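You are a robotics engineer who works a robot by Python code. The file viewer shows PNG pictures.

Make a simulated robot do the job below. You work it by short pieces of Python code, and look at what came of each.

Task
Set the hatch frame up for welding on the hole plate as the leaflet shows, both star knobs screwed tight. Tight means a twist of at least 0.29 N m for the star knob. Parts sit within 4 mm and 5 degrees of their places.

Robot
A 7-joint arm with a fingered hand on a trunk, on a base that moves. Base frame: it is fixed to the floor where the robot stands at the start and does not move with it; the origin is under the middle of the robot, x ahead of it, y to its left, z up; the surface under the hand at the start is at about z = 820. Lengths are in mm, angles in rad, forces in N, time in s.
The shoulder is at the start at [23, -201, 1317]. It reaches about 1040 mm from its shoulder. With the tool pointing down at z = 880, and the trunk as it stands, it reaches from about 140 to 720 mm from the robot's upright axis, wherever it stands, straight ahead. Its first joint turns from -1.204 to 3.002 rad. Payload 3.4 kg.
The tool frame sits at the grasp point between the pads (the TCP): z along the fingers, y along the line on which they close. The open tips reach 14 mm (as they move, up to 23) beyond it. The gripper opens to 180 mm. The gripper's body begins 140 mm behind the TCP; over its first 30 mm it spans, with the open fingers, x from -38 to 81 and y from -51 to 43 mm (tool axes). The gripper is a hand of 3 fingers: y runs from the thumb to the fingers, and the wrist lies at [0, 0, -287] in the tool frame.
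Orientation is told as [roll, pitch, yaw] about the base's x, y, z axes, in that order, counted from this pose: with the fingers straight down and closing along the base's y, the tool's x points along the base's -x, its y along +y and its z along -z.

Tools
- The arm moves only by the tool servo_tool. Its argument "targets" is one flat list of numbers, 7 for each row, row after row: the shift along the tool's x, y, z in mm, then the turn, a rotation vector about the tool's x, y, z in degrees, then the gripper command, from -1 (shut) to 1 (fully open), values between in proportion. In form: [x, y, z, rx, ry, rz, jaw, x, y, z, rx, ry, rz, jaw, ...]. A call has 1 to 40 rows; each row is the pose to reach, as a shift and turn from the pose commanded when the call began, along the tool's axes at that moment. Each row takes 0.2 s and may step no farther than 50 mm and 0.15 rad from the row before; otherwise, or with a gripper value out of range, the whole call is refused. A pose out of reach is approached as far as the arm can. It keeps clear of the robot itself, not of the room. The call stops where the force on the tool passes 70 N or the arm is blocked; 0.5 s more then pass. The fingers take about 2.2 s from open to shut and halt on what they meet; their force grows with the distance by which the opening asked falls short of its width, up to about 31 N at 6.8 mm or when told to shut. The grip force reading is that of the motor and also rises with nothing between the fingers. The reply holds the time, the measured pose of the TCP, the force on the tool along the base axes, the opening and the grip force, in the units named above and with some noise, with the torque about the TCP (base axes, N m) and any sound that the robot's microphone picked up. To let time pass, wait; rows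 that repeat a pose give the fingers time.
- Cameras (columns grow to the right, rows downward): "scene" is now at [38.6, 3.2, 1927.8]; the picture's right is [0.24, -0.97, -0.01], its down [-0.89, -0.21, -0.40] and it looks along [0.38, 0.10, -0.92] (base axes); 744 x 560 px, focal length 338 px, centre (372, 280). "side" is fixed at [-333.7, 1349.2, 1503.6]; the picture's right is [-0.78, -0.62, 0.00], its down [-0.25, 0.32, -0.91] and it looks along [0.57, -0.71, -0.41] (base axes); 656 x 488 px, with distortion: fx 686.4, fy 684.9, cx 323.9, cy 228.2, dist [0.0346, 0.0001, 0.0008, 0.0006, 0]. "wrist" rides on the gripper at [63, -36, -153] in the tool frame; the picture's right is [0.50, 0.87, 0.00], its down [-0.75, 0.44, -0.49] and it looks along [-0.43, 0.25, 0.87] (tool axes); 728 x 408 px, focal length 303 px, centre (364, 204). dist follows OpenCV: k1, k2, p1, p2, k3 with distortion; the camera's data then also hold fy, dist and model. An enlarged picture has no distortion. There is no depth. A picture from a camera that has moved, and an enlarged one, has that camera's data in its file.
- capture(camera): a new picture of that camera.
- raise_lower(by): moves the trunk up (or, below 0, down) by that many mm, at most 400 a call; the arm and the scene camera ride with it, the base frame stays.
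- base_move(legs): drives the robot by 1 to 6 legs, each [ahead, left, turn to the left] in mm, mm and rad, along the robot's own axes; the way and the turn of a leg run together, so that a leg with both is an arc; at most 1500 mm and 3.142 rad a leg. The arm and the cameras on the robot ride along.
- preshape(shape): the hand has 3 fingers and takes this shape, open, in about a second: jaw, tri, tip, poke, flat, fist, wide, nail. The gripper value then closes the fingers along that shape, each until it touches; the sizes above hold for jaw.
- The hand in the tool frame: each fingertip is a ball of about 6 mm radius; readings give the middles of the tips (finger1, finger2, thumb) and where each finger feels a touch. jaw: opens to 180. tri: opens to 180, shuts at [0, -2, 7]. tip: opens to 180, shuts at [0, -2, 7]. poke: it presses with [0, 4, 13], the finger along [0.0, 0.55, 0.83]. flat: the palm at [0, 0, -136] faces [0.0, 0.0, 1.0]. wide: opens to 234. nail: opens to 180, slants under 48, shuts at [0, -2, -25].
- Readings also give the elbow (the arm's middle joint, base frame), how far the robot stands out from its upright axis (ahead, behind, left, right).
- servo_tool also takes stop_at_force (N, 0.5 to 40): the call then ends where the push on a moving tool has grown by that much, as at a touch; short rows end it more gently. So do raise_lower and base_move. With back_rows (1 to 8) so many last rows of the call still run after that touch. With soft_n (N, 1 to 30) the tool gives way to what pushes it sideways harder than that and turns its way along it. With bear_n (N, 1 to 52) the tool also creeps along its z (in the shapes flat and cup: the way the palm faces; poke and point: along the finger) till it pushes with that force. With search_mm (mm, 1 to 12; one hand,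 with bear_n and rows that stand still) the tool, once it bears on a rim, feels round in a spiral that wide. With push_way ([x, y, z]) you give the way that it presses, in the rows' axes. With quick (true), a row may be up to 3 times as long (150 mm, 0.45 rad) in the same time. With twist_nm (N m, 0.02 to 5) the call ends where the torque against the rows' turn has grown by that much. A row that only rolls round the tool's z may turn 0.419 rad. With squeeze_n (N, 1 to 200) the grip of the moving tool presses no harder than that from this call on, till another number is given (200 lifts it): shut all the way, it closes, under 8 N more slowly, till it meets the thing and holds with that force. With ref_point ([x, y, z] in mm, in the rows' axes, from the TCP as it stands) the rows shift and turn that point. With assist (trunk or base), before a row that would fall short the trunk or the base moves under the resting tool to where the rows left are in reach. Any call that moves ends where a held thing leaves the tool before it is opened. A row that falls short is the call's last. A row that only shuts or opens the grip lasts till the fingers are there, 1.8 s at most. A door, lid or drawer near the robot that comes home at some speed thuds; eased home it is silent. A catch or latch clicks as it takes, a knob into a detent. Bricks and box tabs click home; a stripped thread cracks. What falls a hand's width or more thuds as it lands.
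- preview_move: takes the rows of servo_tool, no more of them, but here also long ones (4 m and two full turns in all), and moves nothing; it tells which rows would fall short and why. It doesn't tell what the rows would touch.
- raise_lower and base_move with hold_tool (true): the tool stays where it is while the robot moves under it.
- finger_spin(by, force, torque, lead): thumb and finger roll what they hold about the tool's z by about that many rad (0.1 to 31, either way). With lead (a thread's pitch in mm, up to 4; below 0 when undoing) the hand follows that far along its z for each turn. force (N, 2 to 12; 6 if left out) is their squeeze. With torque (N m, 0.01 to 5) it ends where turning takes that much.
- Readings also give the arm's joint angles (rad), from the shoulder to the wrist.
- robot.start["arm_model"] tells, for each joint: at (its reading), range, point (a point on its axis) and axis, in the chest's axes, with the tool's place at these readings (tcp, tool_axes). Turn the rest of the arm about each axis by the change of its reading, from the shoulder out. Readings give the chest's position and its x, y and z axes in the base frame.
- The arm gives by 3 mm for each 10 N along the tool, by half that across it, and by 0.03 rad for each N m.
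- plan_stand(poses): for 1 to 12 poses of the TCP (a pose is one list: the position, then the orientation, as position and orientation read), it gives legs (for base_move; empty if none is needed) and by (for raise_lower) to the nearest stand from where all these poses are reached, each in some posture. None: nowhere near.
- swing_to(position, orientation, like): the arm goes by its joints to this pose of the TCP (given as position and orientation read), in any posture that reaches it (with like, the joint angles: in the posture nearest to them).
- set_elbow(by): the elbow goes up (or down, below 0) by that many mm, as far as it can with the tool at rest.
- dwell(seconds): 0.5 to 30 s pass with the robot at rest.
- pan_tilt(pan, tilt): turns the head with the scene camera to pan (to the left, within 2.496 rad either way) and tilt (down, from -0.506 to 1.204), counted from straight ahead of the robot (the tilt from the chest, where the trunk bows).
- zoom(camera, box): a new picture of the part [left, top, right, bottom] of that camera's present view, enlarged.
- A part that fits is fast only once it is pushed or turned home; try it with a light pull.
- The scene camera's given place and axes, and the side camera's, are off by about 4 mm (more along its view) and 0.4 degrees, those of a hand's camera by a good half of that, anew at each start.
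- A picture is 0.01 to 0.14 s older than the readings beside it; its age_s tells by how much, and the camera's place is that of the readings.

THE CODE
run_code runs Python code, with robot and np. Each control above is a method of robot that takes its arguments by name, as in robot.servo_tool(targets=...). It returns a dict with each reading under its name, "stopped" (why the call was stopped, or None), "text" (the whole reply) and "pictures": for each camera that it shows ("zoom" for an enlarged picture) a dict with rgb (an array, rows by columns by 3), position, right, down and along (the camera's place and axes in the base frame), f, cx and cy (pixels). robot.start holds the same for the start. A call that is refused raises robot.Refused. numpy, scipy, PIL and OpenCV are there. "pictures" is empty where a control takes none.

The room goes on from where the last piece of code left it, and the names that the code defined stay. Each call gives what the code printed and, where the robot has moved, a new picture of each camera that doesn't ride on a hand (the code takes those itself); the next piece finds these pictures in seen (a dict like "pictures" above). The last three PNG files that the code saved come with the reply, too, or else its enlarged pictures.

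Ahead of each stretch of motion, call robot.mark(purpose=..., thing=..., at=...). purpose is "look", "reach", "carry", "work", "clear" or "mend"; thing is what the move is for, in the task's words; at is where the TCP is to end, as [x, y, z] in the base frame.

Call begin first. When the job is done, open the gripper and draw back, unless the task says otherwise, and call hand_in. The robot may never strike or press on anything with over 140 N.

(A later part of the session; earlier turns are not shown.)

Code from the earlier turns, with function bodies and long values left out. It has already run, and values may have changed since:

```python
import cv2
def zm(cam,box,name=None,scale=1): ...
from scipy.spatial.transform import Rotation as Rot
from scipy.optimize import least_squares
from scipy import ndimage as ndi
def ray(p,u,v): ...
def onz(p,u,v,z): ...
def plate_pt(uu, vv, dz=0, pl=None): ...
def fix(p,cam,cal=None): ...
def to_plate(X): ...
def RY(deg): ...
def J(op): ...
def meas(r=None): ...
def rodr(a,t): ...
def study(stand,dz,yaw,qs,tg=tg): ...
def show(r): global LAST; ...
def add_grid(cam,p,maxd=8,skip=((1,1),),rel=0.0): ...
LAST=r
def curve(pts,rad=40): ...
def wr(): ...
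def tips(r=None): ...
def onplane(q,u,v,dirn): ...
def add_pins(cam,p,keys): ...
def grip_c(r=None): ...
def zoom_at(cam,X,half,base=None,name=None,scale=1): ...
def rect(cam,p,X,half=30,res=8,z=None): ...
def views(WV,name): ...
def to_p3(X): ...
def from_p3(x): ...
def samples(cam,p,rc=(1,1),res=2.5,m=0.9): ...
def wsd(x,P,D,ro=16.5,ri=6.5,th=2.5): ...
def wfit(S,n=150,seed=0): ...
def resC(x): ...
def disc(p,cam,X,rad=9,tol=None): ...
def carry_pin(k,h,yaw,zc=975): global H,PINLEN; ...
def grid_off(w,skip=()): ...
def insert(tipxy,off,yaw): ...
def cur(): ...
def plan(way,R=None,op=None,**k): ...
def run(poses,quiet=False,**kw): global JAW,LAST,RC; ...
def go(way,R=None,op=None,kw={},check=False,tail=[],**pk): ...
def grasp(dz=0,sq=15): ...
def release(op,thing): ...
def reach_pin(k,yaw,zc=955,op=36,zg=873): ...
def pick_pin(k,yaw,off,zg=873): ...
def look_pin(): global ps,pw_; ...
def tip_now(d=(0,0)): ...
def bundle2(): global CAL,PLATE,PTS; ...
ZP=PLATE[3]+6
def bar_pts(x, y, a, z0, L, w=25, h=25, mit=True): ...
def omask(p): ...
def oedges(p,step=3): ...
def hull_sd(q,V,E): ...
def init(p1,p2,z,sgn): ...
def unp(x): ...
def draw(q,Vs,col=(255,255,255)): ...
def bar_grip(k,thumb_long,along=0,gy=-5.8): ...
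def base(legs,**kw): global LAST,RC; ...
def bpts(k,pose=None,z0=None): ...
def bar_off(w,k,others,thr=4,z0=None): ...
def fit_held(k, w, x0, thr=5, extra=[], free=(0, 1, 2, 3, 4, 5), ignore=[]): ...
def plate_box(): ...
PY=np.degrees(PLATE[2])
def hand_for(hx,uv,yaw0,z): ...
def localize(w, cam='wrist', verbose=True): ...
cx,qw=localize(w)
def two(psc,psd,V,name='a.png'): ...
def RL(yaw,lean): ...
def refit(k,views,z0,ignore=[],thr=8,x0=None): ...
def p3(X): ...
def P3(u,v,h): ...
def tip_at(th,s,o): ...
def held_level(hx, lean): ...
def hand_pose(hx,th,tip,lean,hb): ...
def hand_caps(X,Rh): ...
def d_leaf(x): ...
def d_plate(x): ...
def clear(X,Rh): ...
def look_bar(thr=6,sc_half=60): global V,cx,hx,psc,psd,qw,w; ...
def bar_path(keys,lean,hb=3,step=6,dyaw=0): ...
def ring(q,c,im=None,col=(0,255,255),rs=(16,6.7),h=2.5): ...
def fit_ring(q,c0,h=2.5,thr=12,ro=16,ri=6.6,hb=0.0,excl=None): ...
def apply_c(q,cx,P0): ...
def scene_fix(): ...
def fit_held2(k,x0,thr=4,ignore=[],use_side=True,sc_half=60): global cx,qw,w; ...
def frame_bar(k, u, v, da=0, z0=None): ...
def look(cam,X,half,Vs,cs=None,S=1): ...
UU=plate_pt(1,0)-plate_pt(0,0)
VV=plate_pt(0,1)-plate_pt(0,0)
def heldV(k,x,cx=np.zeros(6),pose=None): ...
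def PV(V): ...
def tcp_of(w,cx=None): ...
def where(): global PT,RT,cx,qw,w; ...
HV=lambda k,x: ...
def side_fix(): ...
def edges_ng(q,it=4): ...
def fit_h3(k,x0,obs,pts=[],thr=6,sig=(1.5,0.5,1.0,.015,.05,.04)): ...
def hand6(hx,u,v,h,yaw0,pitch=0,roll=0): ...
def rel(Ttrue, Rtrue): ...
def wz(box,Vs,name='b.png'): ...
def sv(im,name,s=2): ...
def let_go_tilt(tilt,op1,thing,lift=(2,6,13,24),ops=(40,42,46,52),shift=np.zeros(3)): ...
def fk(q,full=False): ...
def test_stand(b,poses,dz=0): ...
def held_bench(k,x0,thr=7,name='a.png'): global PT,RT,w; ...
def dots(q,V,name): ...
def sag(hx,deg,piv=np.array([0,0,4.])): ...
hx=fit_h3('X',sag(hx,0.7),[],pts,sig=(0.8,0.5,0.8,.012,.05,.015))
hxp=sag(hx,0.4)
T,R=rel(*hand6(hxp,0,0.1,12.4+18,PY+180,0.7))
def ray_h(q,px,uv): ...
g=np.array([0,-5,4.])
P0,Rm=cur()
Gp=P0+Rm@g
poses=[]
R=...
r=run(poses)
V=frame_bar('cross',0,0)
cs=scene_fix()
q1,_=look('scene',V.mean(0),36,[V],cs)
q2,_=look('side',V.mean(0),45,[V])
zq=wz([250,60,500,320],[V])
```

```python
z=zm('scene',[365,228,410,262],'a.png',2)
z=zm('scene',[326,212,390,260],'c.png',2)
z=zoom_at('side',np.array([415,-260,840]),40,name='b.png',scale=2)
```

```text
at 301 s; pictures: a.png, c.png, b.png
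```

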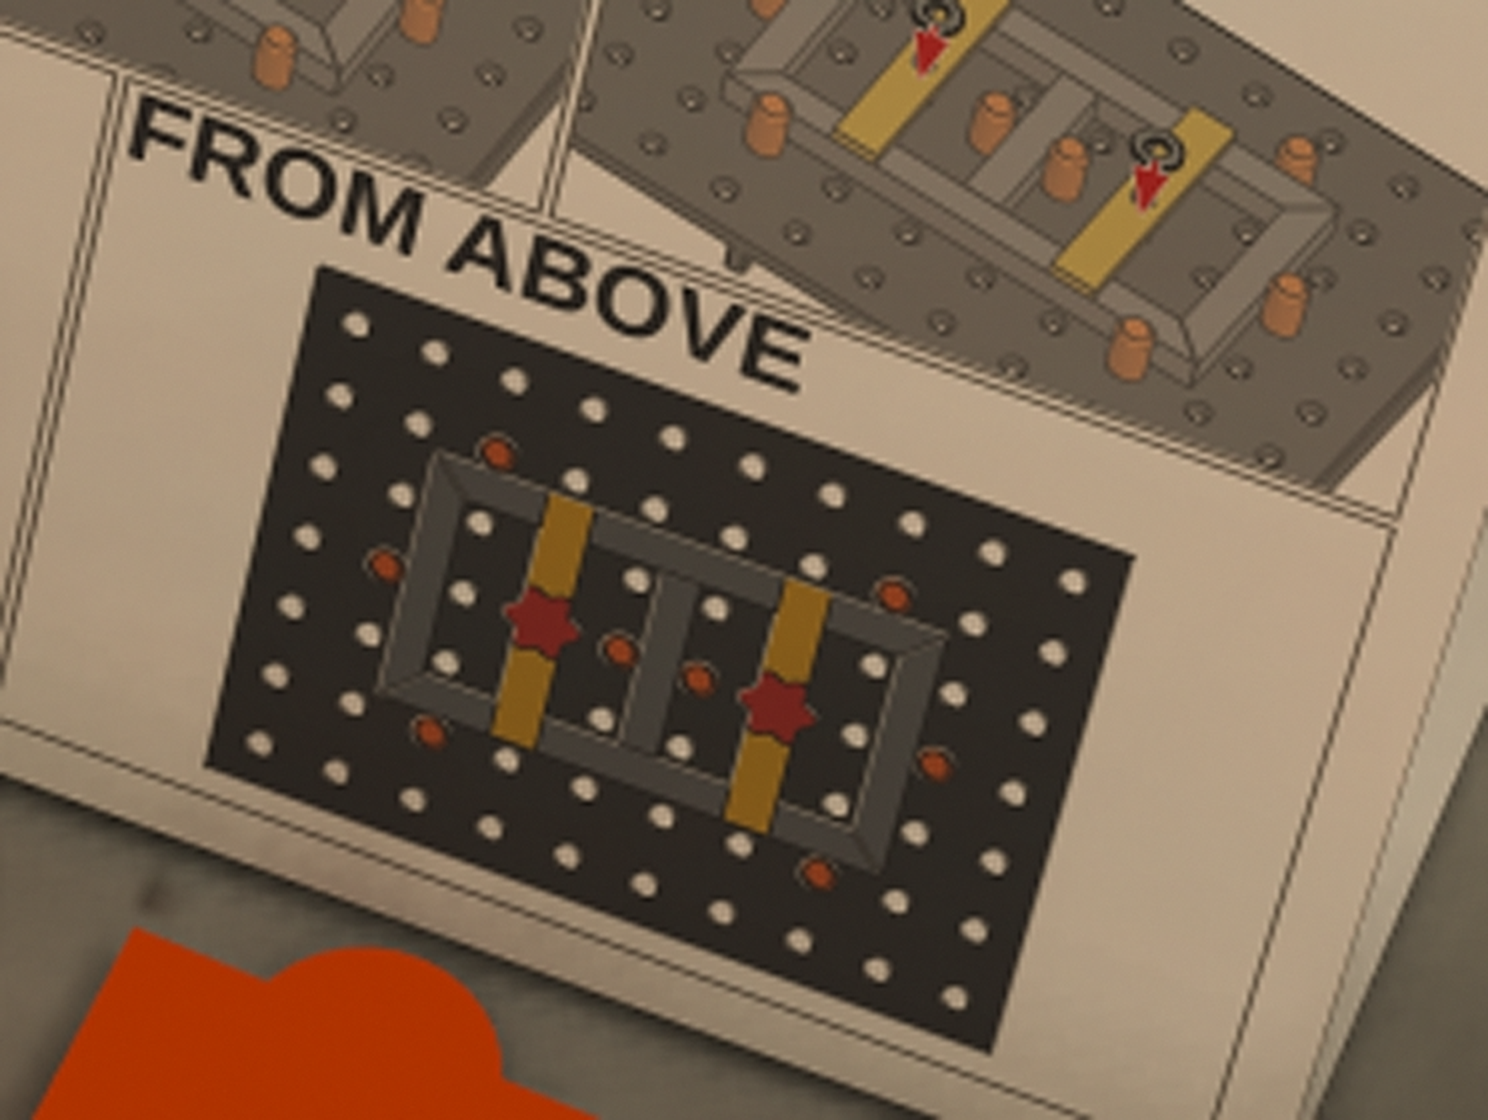

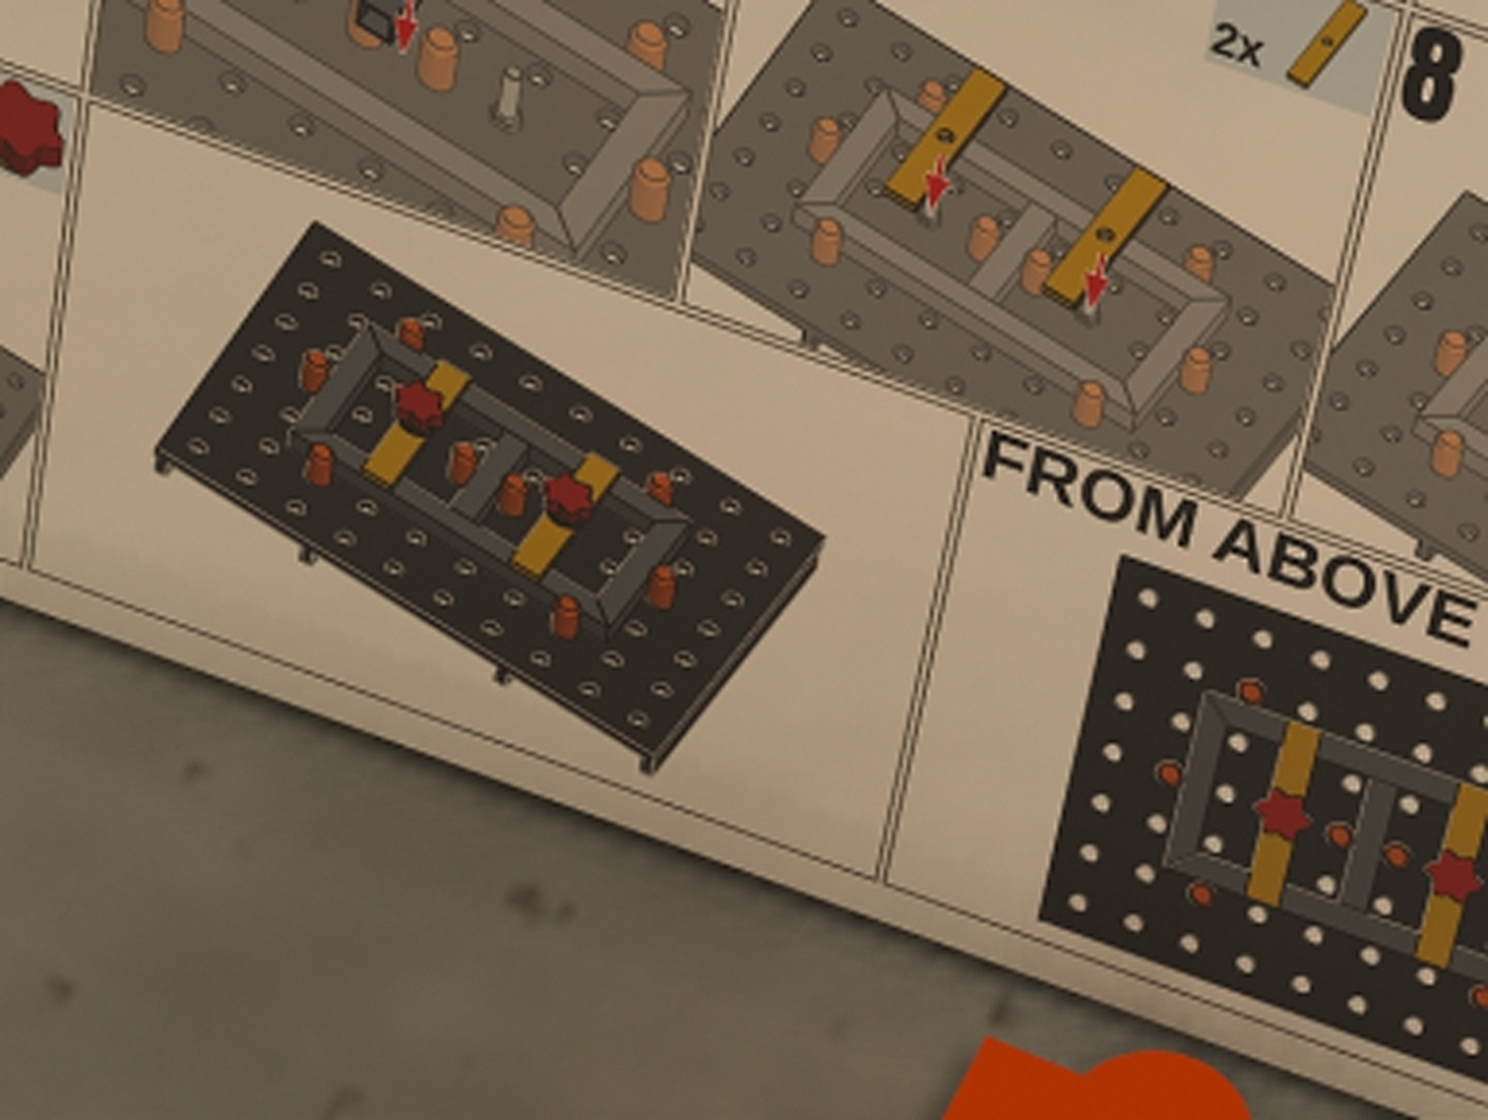

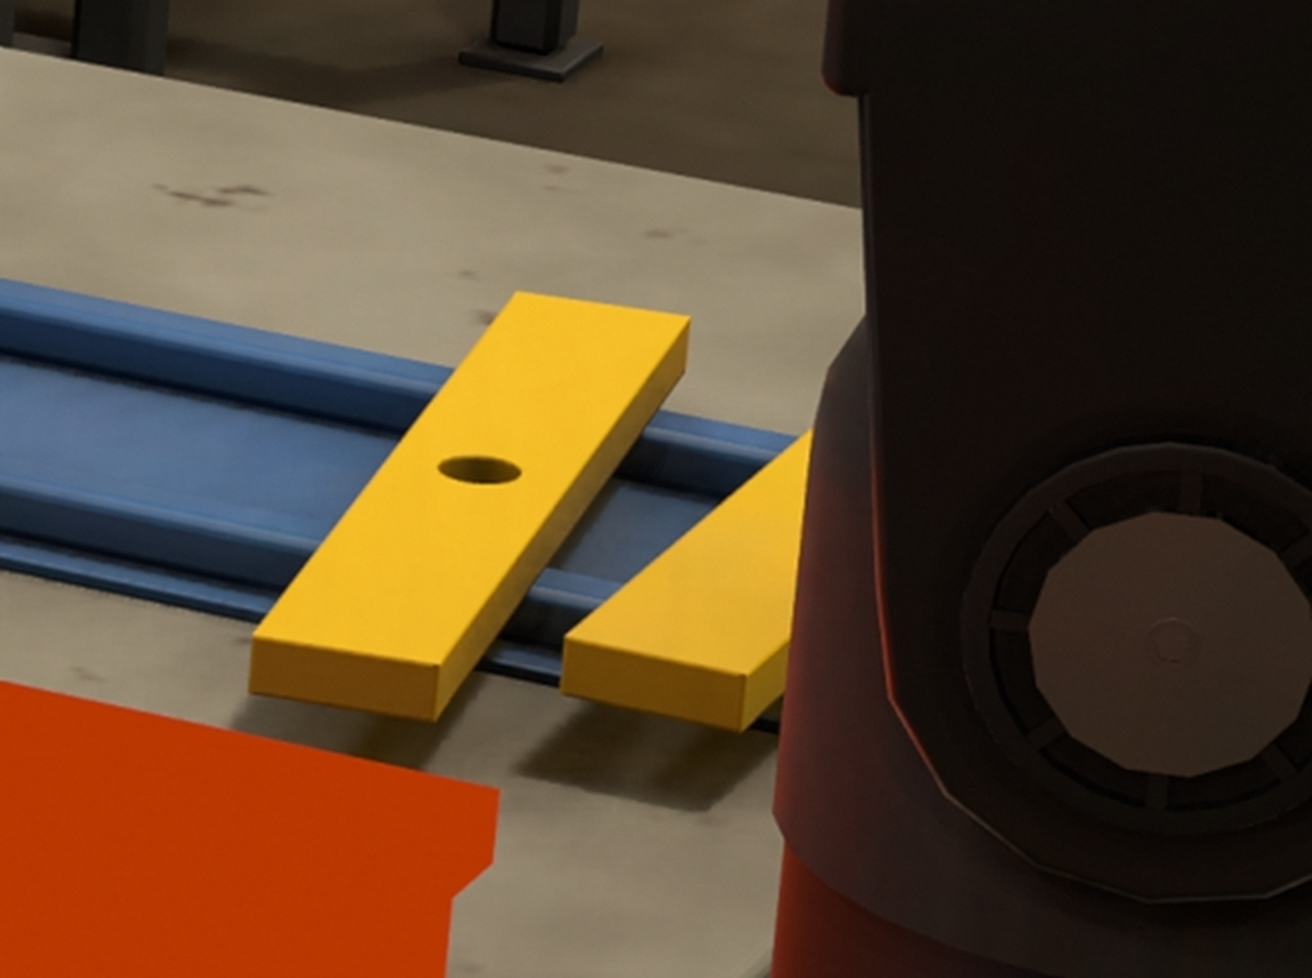

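```python
q=fix(z,'side');SA=np.array([440.3,-244.9,np.radians(-76.0)]);SB=np.array([389.2,-275.5,np.radians(-83.9)])
def along_s(S,X): d_=np.array(X[:2])-S[:2];return np.array([d_@[np.cos(S[2]),np.sin(S[2])],d_@[-np.sin(S[2]),np.cos(S[2])]]).round(1)
for n,px in [('near rail top, inner edge',(0,474)),('',(310,537)),('',(620,590)),('far rail top, inner edge',(0,305)),('',(425,392)),('',(750,455))]:
    X=onz(q,px[0]/2,px[1]/2,831.6);print(n,X.round(1),along_s(SA,X),along_s(SB,X))
def strap_pts(S,z0=831.6): return bar_pts(S[0],S[1],S[2]+np.pi/2,z0,175,30,10,False)
def ymask(p):
    a=p['rgb'].astype(float);return (a[...,0]>70)&(a[...,1]>0.55*a[...,0])&(a[...,1]<0.92*a[...,0])&(a[...,2]<0.45*a[...,1])
def yedges(p):
    m=ndi.binary_opening(ymask(p));cs_,_=cv2.findContours(cv2.resize(m.astype(np.uint8),None,fx=2,fy=2,interpolation=cv2.INTER_NEAREST),cv2.RETR_EXTERNAL,cv2.CHAIN_APPROX_NONE)
    E=np.vstack([c[:,0] for c in cs_ if len(c)>60]).astype(float)[::2]/2+0.25;h,w_=m.shape
    a=p['rgb'].astype(int);gr=ndi.binary_dilation((a[...,1]>a[...,0]+8)&(a[...,1]>a[...,2]-5),iterations=3)
    E=E[(E[:,0]>2)&(E[:,0]<w_-2)&(E[:,1]>2)&(E[:,1]<h-2)];return E[~gr[E[:,1].astype(int),E[:,0].astype(int)]]
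def fit_strap(q,S,z0=831.6,thr=5):
    E=yedges(q);x=S.copy()
    for t in (thr*2,thr,thr/2):
        Es=E[np.abs(hull_sd(q,strap_pts(x,z0),E))<t];s=least_squares(lambda x:hull_sd(q,strap_pts(x,z0),Es),x,loss='cauchy',f_scale=t/4,x_scale=[1,1,.01]);x=s.x
    print('  strap',x[:2].round(1),np.degrees(x[2]).round(2),len(Es),np.abs(s.fun).mean().round(2));return x
def strap_grip(S,gy=-7):
    yaw=np.degrees(S[2])+180;return np.r_[S[:2],0]-RY(yaw)@np.array([0,gy,0]),yaw
G,gyaw=strap_grip(SA);P0,Rm=cur();H=G+[0,0,895]
robot.mark(purpose='reach',thing='yellow strap',at=[float(G[0]),float(G[1]),841.5])
r=go([[P0[0],P0[1],965],[H[0]+20,H[1]+20,965],H],RY(gyaw),56,turn=(0.08,0.9),jawspan=(0.05,0.3),rad=50,check=True,acc=10);print(r['joint angles'],r['elbow'])
w=wr();PT,RT=tcp_of(w);q=fix(w,'wrist');SA1=fit_strap(q,SA);SB1=fit_strap(q,SB)
dots(q,[strap_pts(SA1),strap_pts(SB1)],'a.png')
```

```text
near rail top, inner edge [ 513.4 -217.2  831.6] [-9.2 77.6] [-44.8 129.7]
 [ 459.2 -223.8  831.6] [-15.9  23.4] [-44.   75.1]
 [ 408.5 -234.2  831.6] [-18.  -28.3] [-39.   23.6]
far rail top, inner edge [ 554.6 -288.9  831.6] [ 70.4 100.3] [ 30.9 163.1]
 [ 476.8 -296.6  831.6] [59.  22.9] [30.3 84.9]
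 [ 420.1 -303.8  831.6] [ 52.3 -33.8] [31.4 27.7]
t 306.2 pos [ 434.8 -248.   894.1] ori [ -0.17  -0.06 104.16] F [0.1, 0.5, 0.0] T [-0.01, -0.03, -0.03] op 55.8 gf 0.0 stop None
[1.215, 2.063, -1.829, 2.251, -1.829, 1.016, 0.295] [193.1, -425.6, 1378.8]
  strap [ 440.3 -244.2] -76.32 637 0.9
  strap [ 390.3 -274.1] -84.04 257 0.29
at 306 s; pictures: scene, side, a.png
```

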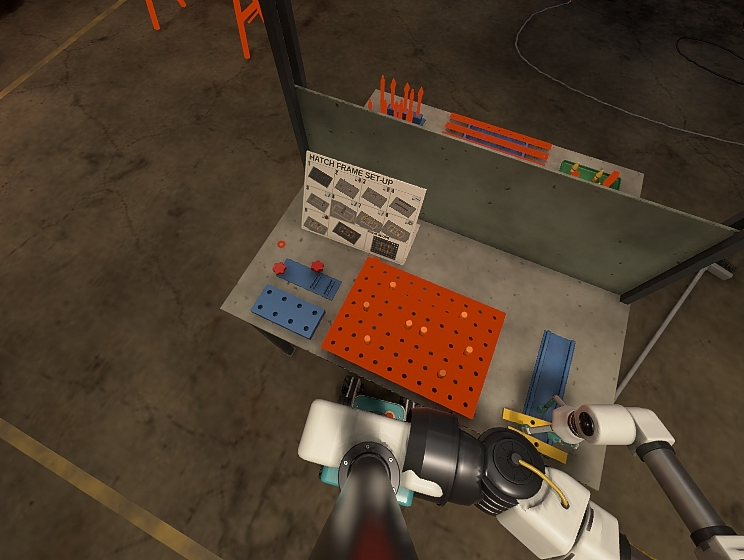

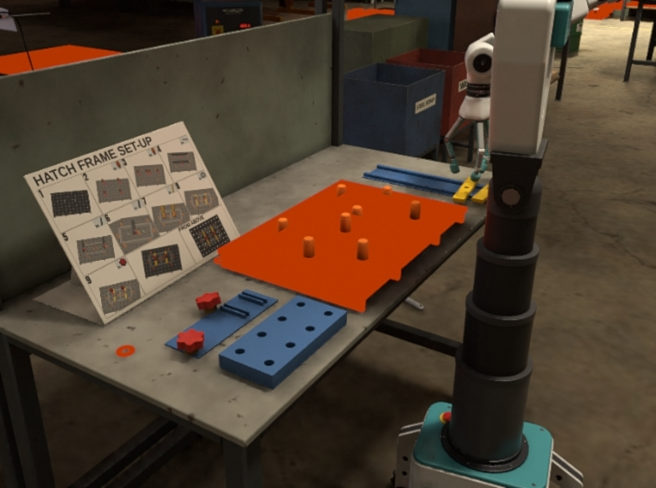

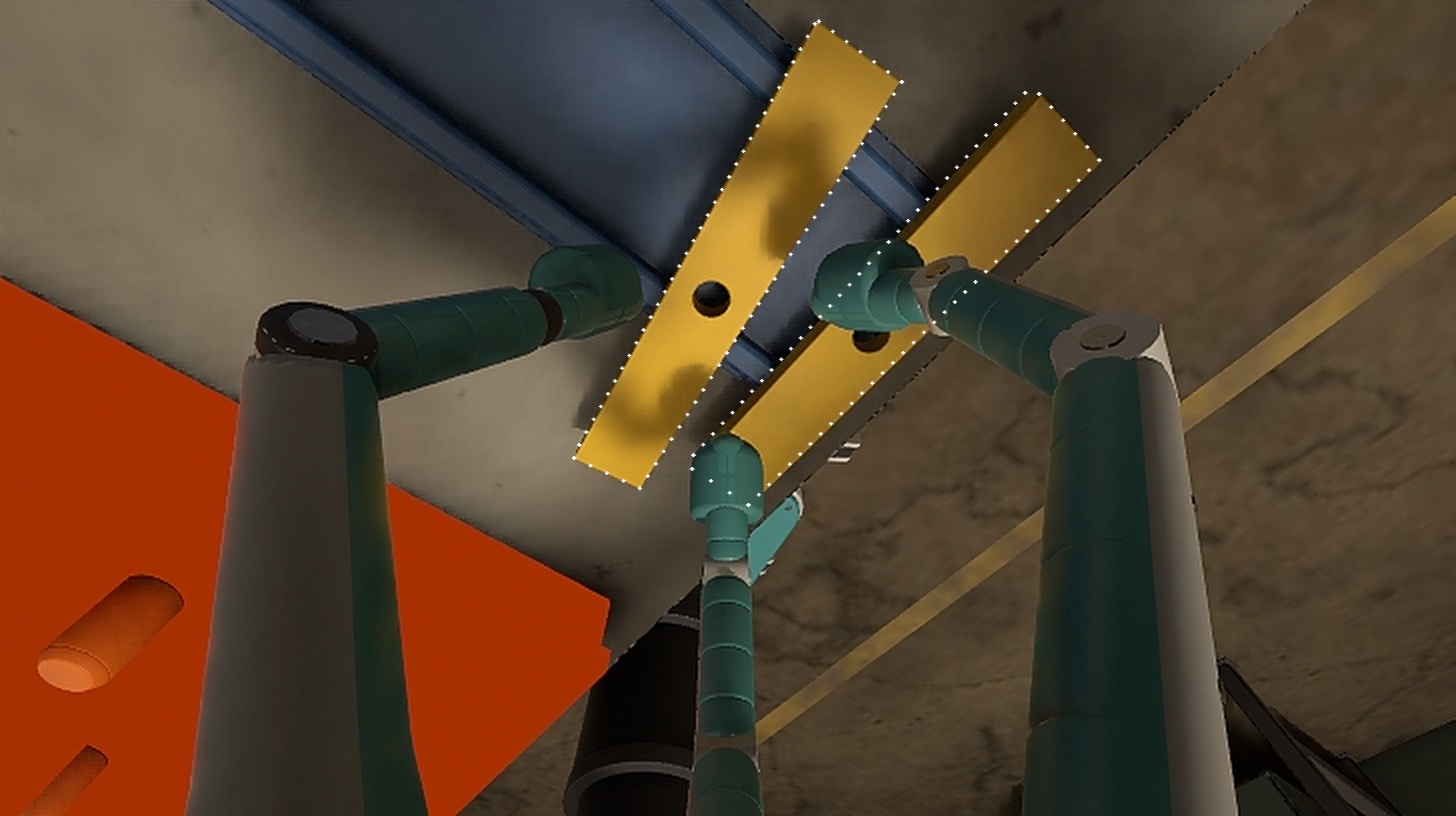

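```python
def strap_pick(S,tilt,zc=4.3,sq=22):
    G,gyaw=strap_grip(S);Rt=RY(gyaw)@Rot.from_euler('y',tilt,degrees=True).as_matrix()
    T,R=rel(G+[0,0,831.6+zc]-Rt@[0,0,6.8],Rt)
    r=go([[T[0],T[1],T[2]+20],T],R,kw=dict(stop_at_force=4),vmax=5,acc=2,rad=12,turn=(0,0.7));return r
r=strap_pick(SA1,-5)
w=wr();PT,RT=tcp_of(w);q=fix(w,'wrist');S_=fit_strap(q,SA1);print((RT.T@(np.r_[S_[:2],836.6]-PT)).round(1),r['fingertips'],r.get('touch'))
dots(q,[strap_pts(S_)],'a.png')
```

```text
t 309.2 pos [ 433.  -246.5  848.4] ori [ -0.11  -4.81 103.76] F [-0.9, -0.5, 1.4] T [0.04, -0.05, -0.01] op 55.6 gf 0.0 stop stopped in row 12: the force on the tool changed by as much as was asked; the commanded pose now lies on the row's line, as far along as the tool got
  strap [ 440.1 -244.3] -76.31 765 0.81
[ 0.2 -7.1 11.1] [[28.8, 16.7, 6.9], [-30.0, 16.9, 6.4], [1.1, -33.1, 6.9]] [None, None, [-3.9, -35.8, 14.1]]
at 309 s; pictures: scene, side, a.png
```

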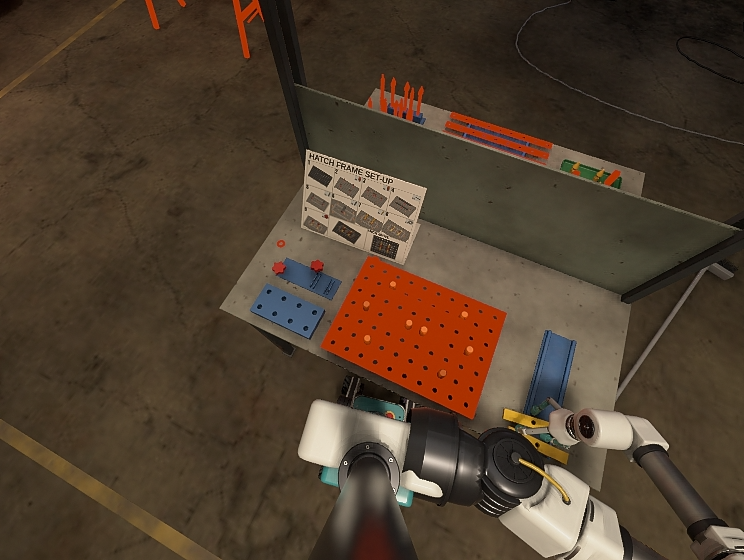

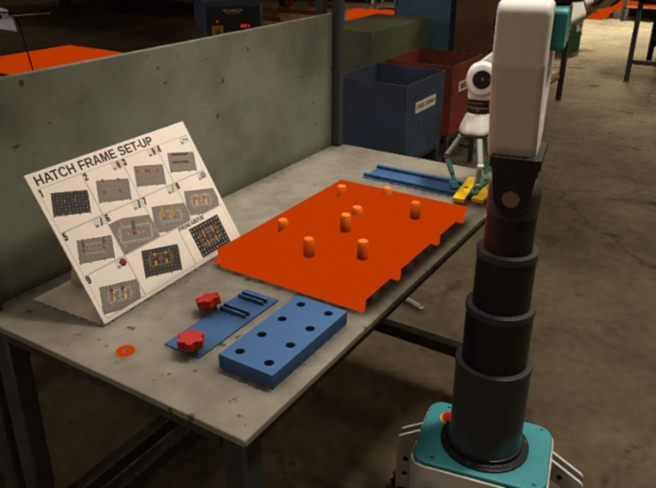

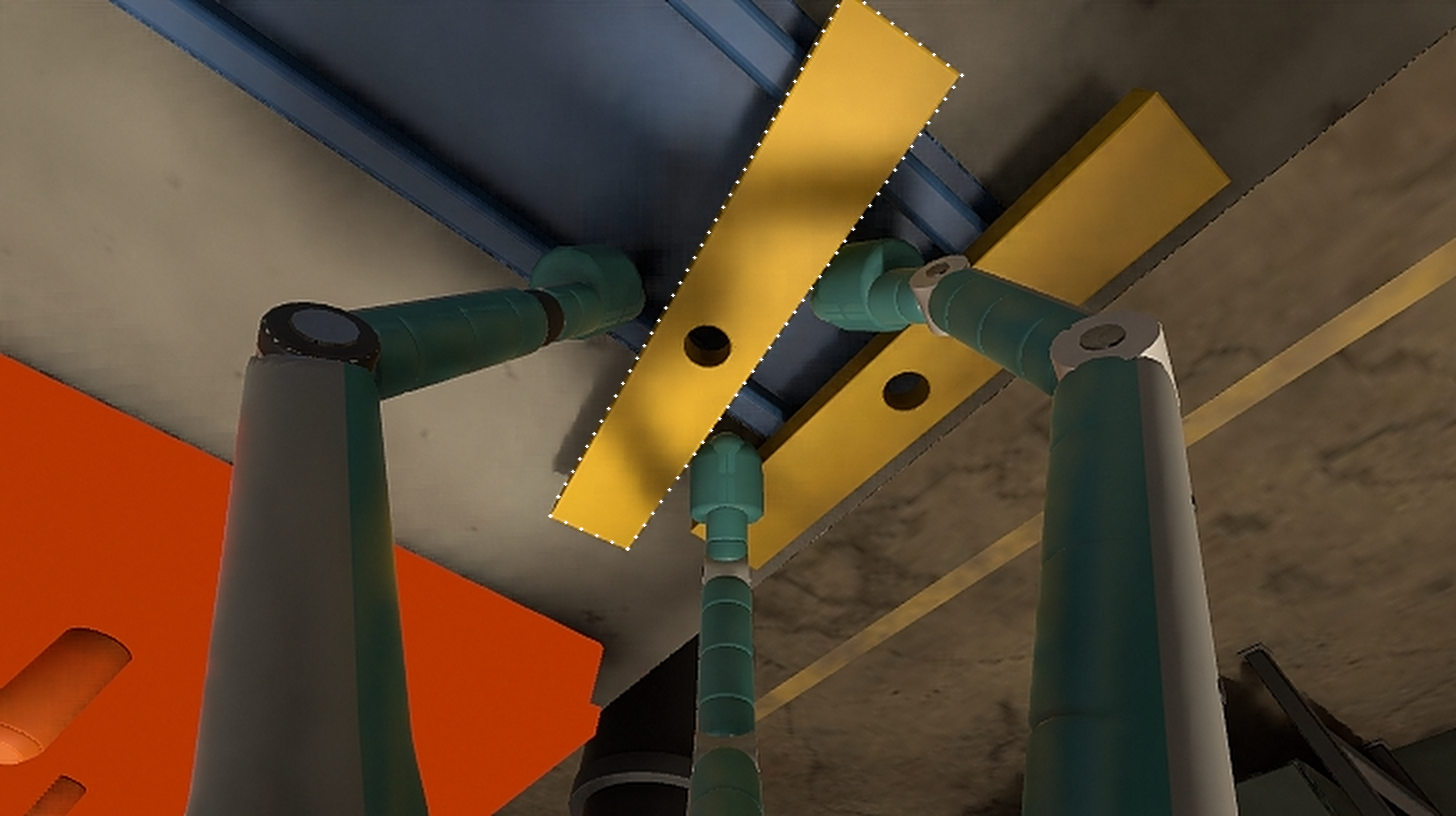

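```python
zq=fix(zm('wrist',[230,60,470,260],'b.png',2),'wrist')
for px in [(210,0),(545,248),(762,385),(790,412),(110,0),(530,282),(735,410),(668,0),(775,95),(895,195),(950,250)]:
    X=onz(q,px[0]/2,px[1]/2,831.6);print(px,along_s(S_,X),along_s(SB1,X))
print(along_s(S_,PT+RT@[-3.9,-35.8,14.1]),(PT+RT@[-3.9,-35.8,14.1])[2],[along_s(S_,PT+RT@f_) for f_ in LAST['fingertips']],[(PT+RT@f_)[2] for f_ in LAST['fingertips']])
z=zoom_at('side',np.array([435,-245,840]),30,name='c.png',scale=2)
```

```text
(210, 0) [ 13.1 141. ] [-30.5 194.1]
(545, 248) [-2.  52.3] [-33.5 104.2]
(762, 385) [ -8.1 -22.8] [-29.4  28.9]
(790, 412) [-12.  -35.9] [-31.5  15.4]
(110, 0) [  1. 162.] [-45.3 213.2]
(530, 282) [-13.9  52.5] [-45.3 102.8]
(735, 410) [-20.7 -20.4] [-42.3  29.6]
(668, 0) [66.7 48.5] [ 35.  109.7]
(775, 95) [62.7 17.5] [35.3 78.4]
(895, 195) [ 58.9 -21.7] [36.8 39. ]
(950, 250) [ 55.  -43.5] [35.9 16.9]
[-4.4 28.7] 834.0848324992992 [array([ 28.9, -23.8]), array([-29.7, -24.1]), array([ 1.2, 25.9])] [np.float64(838.2655939781031), np.float64(843.757073469324), np.float64(840.8229858258461)]
at 309 s; pictures: b.png, c.png
```

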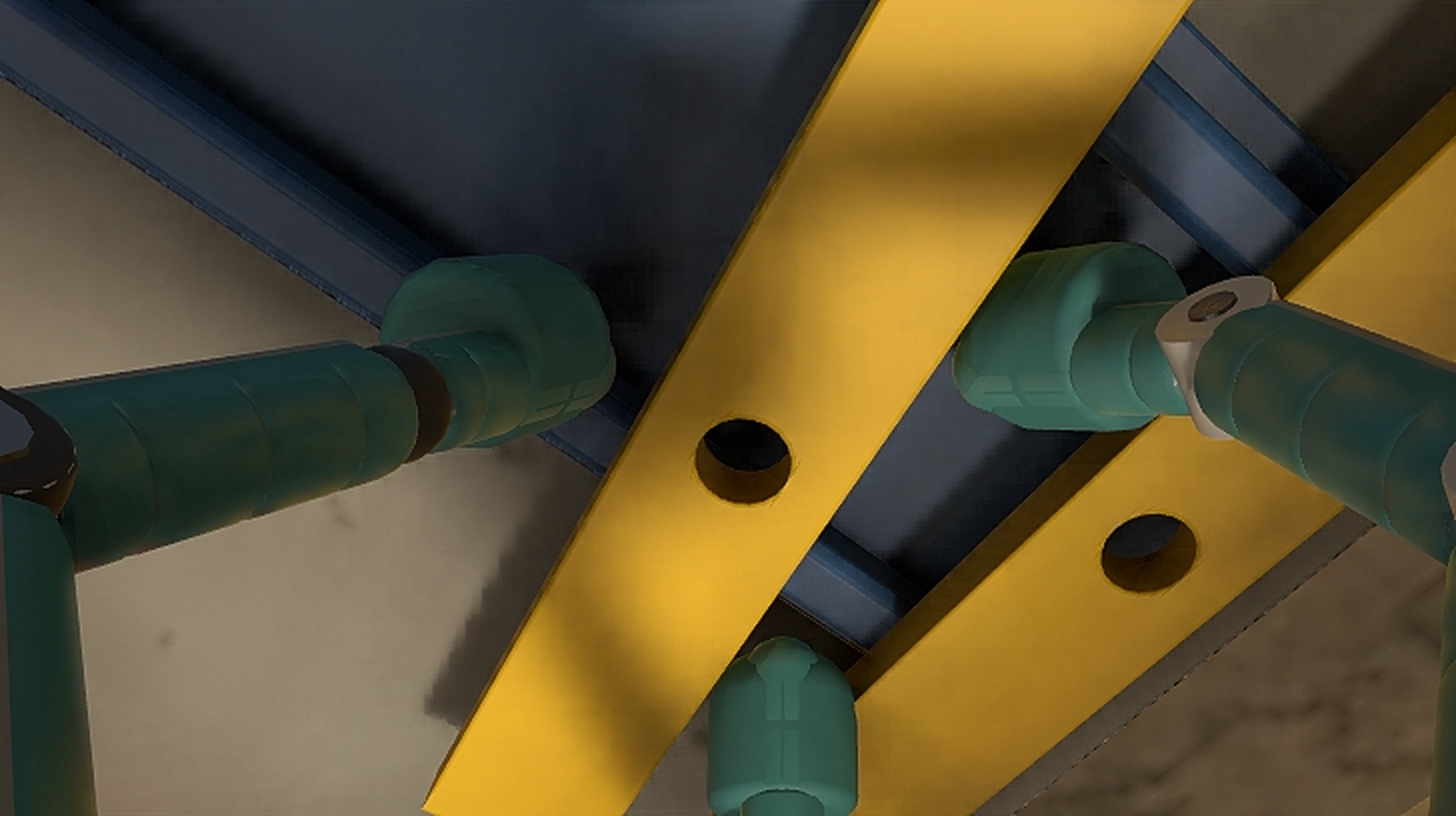

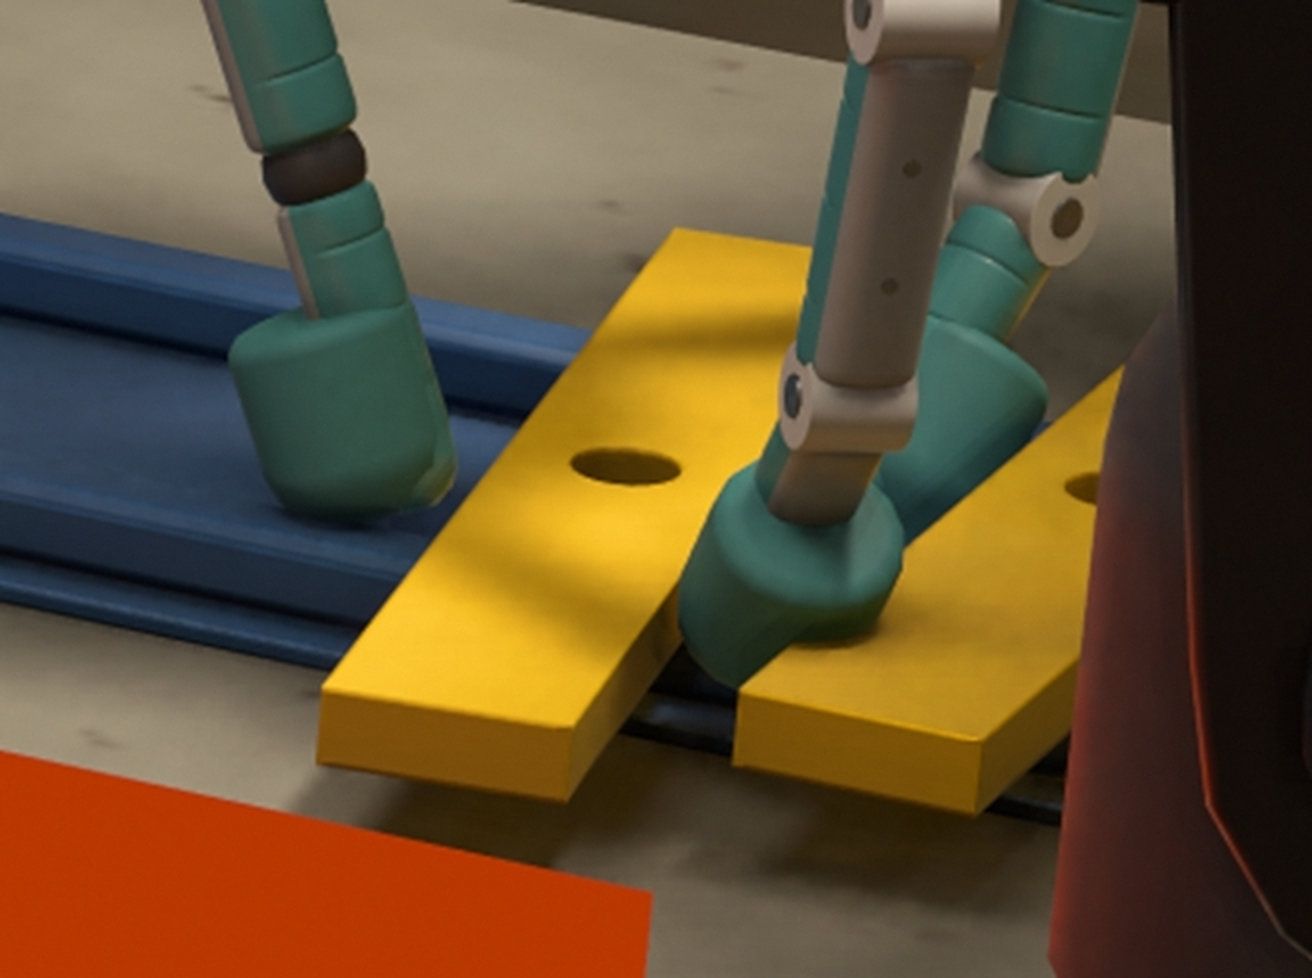

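```python
def strap_pose(S,s,tilt,zc,gy=-7):
    yaw=np.degrees(S[2])+180;Rt=RY(yaw)@Rot.from_euler('y',tilt,degrees=True).as_matrix()
    C=np.r_[S[:2],831.6+zc]+RY(yaw)@np.array([s,-gy,0]);return C-Rt@[0,0,6.8],Rt
T,R=rel(*strap_pose(S_,7,-8,6.0));P0,Rm=cur();print(T-P0)
r=go([[T[0],T[1],P0[2]+0.5],T],R,52,kw=dict(stop_at_force=5),vmax=3,acc=2,rad=2,turn=(0,0.6));print(r['fingertips'],r.get('touch'))
w=wr();PT,RT=tcp_of(w);q=fix(w,'wrist');S_=fit_strap(q,S_);print([np.r_[along_s(S_,PT+RT@f_),(PT+RT@f_)[2]].round(1) for f_ in LAST['fingertips']])
z=zoom_at('side',np.array([435,-245,840]),30,name='c.png',scale=2)
```

```text
[ 1.887 -6.96  -3.322]
t 310.6 pos [ 434.4 -252.4  844.6] ori [  0.17  -7.91 103.48] F [-0.9, 0.7, 0.5] T [0.01, -0.01, 0.0] op 51.9 gf 0.0 stop None
[[28.0, 16.1, 7.0], [-28.2, 15.2, 7.4], [0.5, -33.2, 8.5]] [None, [-27.5, 20.4, 15.3], None]
  strap [ 438.9 -242.2] -76.17 730 0.92
[array([ 35.2, -22.9, 834.1]), array([-20.5, -21.7, 841.6]), array([  8. ,  26.5, 836.3])]
at 311 s; pictures: scene, side, c.png
```

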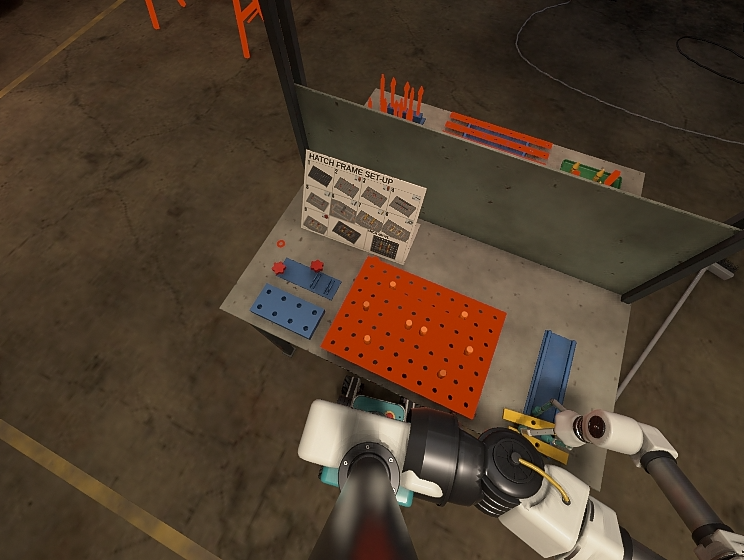

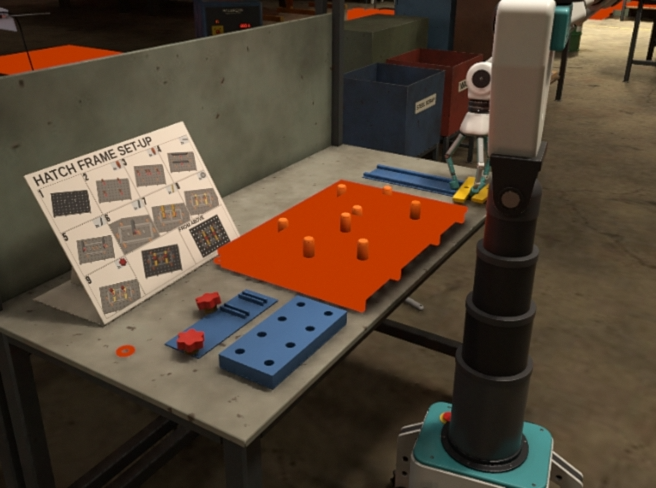

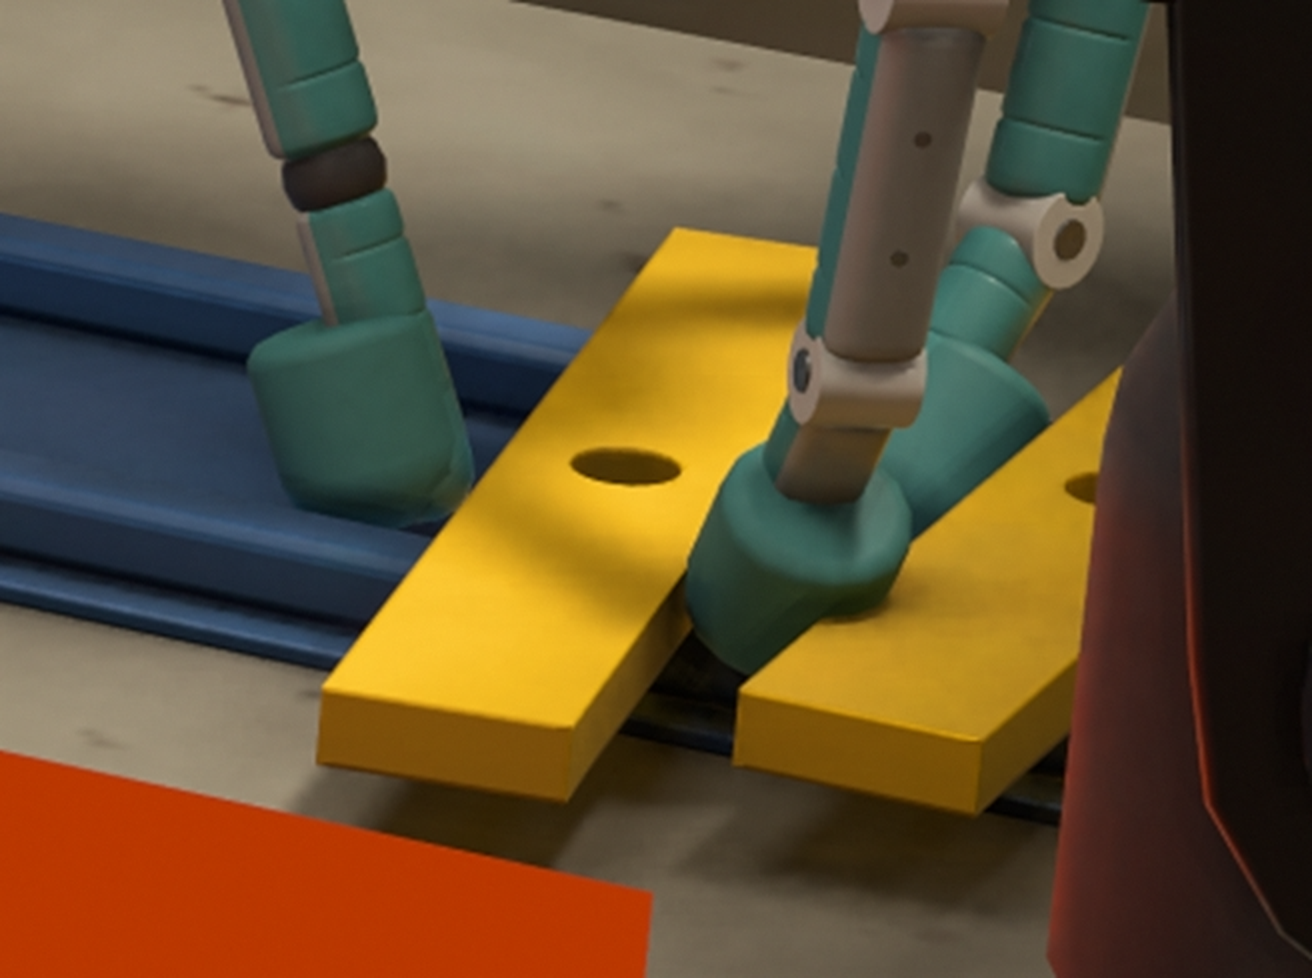

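```python
P0,Rm=cur();r=run([(P0+[0,0,0.5],Rm,-1.0)]*4+[(P0+[0,0,-0.3],Rm,-1.0),(P0+[0,0,-1],Rm,-1.0)],squeeze_n=24);print(r['fingertips'],r.get('touch'))
def SV(x,pose=None):
    P_,R_=pose or (PT,RT);V0=bar_pts(0,0,np.pi/2,-5,175,30,10,False);return P_+(V0@Rot.from_rotvec(x[3:6]).as_matrix().T+x[:3])@R_.T
def SH(x,top=-5,r=7):
    th=np.linspace(0,2*np.pi,40,endpoint=False);V0=np.c_[r*np.cos(th),r*np.sin(th),np.full(40,top)];return PT+(V0@Rot.from_rotvec(x[3:6]).as_matrix().T+x[:3])@RT.T
def held_strap(x0,thr=6,loc=False,extra=[],name='a.png'):
    global w,PT,RT,cx,qw
    if loc: where();q=qw
    else: w=wr();PT,RT=tcp_of(w);q=fix(w,'wrist');cx=np.zeros(6)
    zq=apply_c(fix(zm('wrist',[204,0,524,330]),'wrist'),cx,meas()[0]);obs=[(q,yedges(q)),(zq,yedges(zq))]+[(e,yedges(e)) for e in extra]
    xi=np.array(x0[:6],float);x=xi.copy();rob=lambda e,f:np.sign(e)*f*np.sqrt(np.log1p((e/f)**2))
    for t in (thr*2,thr,thr/2,2):
        sel=[E[np.abs(hull_sd(q_,SV(x),E))<t] for q_,E in obs]
        f=lambda x:np.concatenate([rob(hull_sd(q_,SV(x),E),t/3)*np.sqrt(30/max(30,len(E))) for (q_,_),E in zip(obs,sel)]+[(x-xi)/[4,4,3,.05,.1,.1]])
        s=least_squares(f,x,x_scale=[1,1,1,.01,.01,.01]);x=s.x
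    print('  strap in hand',x[:3],np.degrees(x[3:]),[len(e) for e in sel]);dots(zq,[SV(x),SH(x)],name);return x
sx0=held_strap(np.r_[-7,-6,8,0,np.radians(8),0])
```

```text
t 312.4 pos [ 433.6 -251.1  846.3] ori [  0.4   -8.08 103.42] F [-2.3, 0.9, 6.7] T [0.14, 0.15, -0.01] op 40.4 gf 0.2 stop None
[[22.6, 14.1, 8.3], [-22.2, 13.6, 7.9], [-0.4, -28.1, 6.4]] [None, [-20.1, 14.6, 13.8], [0.2, -22.3, 6.6]]
  strap in hand [-5.14  -6.891 13.066] [-0.999  6.551  0.054] [705, 876]
at 312 s; pictures: scene, side, a.png
```

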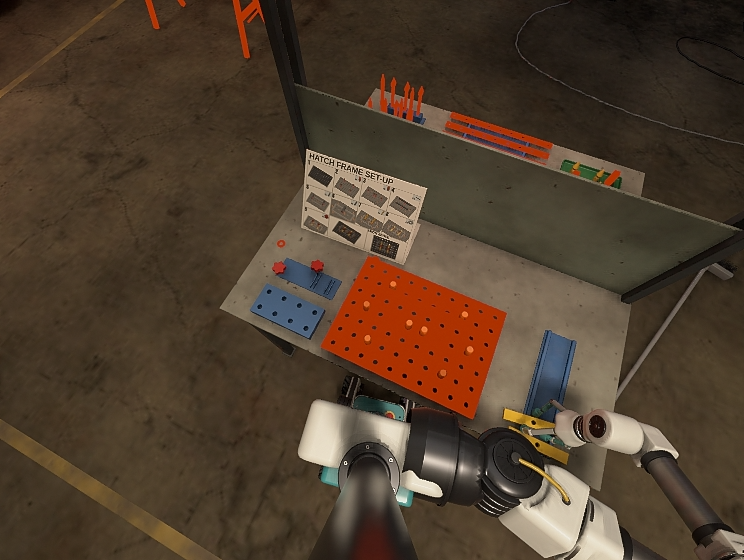

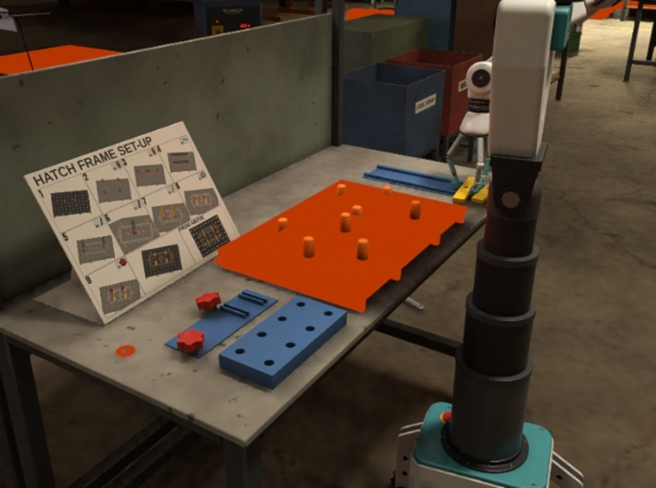

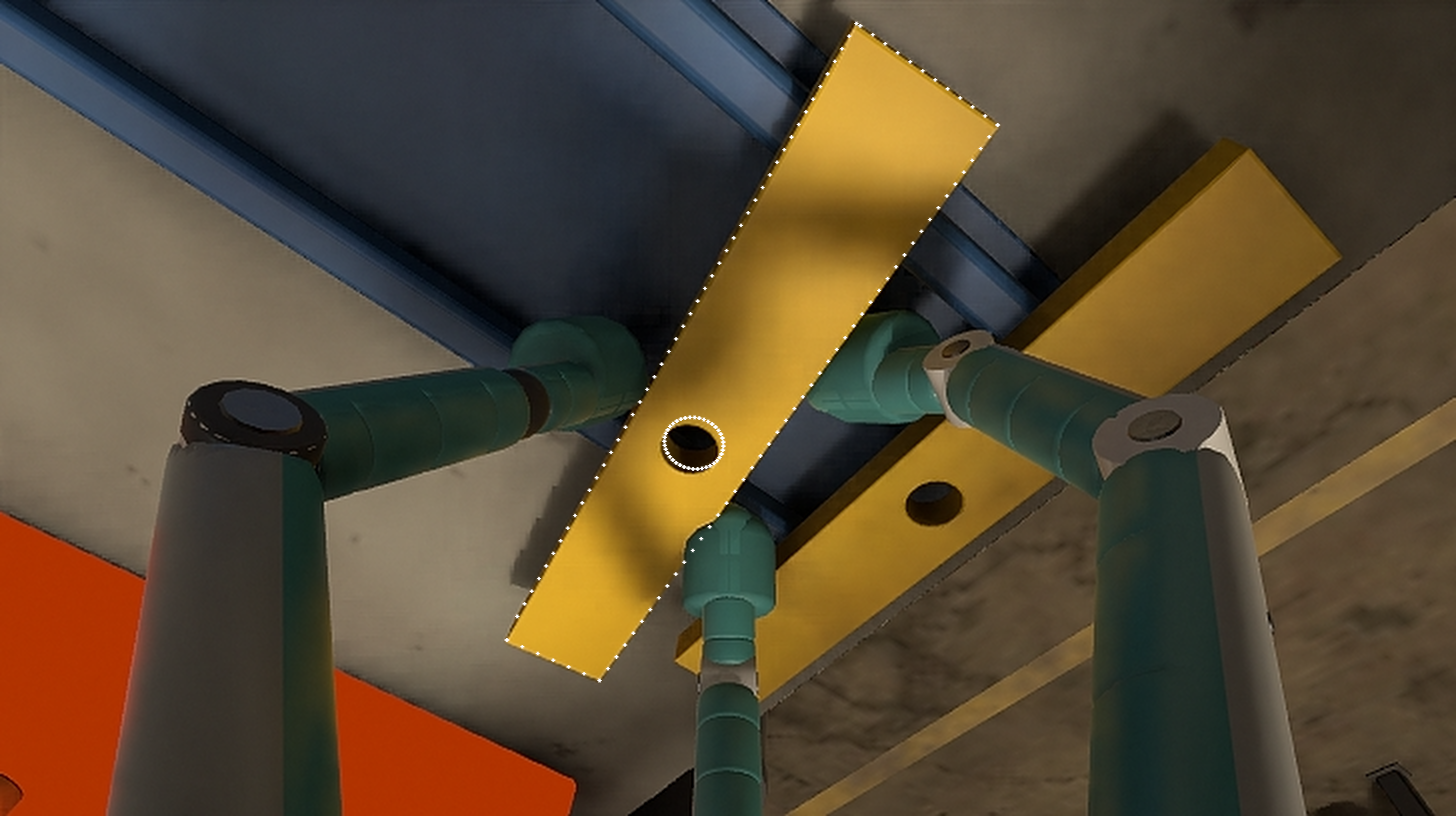

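```python
P0,Rm=cur();r=run([(P0,Rm,-1.0)]*5);print(r['fingertips'],r.get('touch'))
def ymask(p):
    a=p['rgb'].astype(float);return (a[...,0]>45)&(a[...,1]>0.52*a[...,0])&(a[...,1]<0.92*a[...,0])&(a[...,2]<0.42*a[...,1])
sx0=held_strap(np.r_[-6,-6,10,0,np.radians(8),0])
z=zoom_at('side',np.array([435,-245,840]),30,name='c.png',scale=2)
```

```text
t 314.1 pos [ 433.2 -253.2  843.6] ori [  0.06  -7.96 103.48] F [-0.9, -0.9, 1.8] T [0.01, -0.09, -0.02] op 33.5 gf 24.0 stop None
[[6.2, 8.8, 3.6], [-4.1, 9.7, 3.7], [0.5, -26.9, 6.5]] [[6.6, 6.4, 3.6], [-4.3, 5.6, 3.9], [-0.7, -24.1, 6.3]]
  strap in hand [-5.306 -9.235  9.669] [-0.415  7.148 -1.185] [644, 818]
at 314 s; pictures: scene, side, a.png, c.png
```

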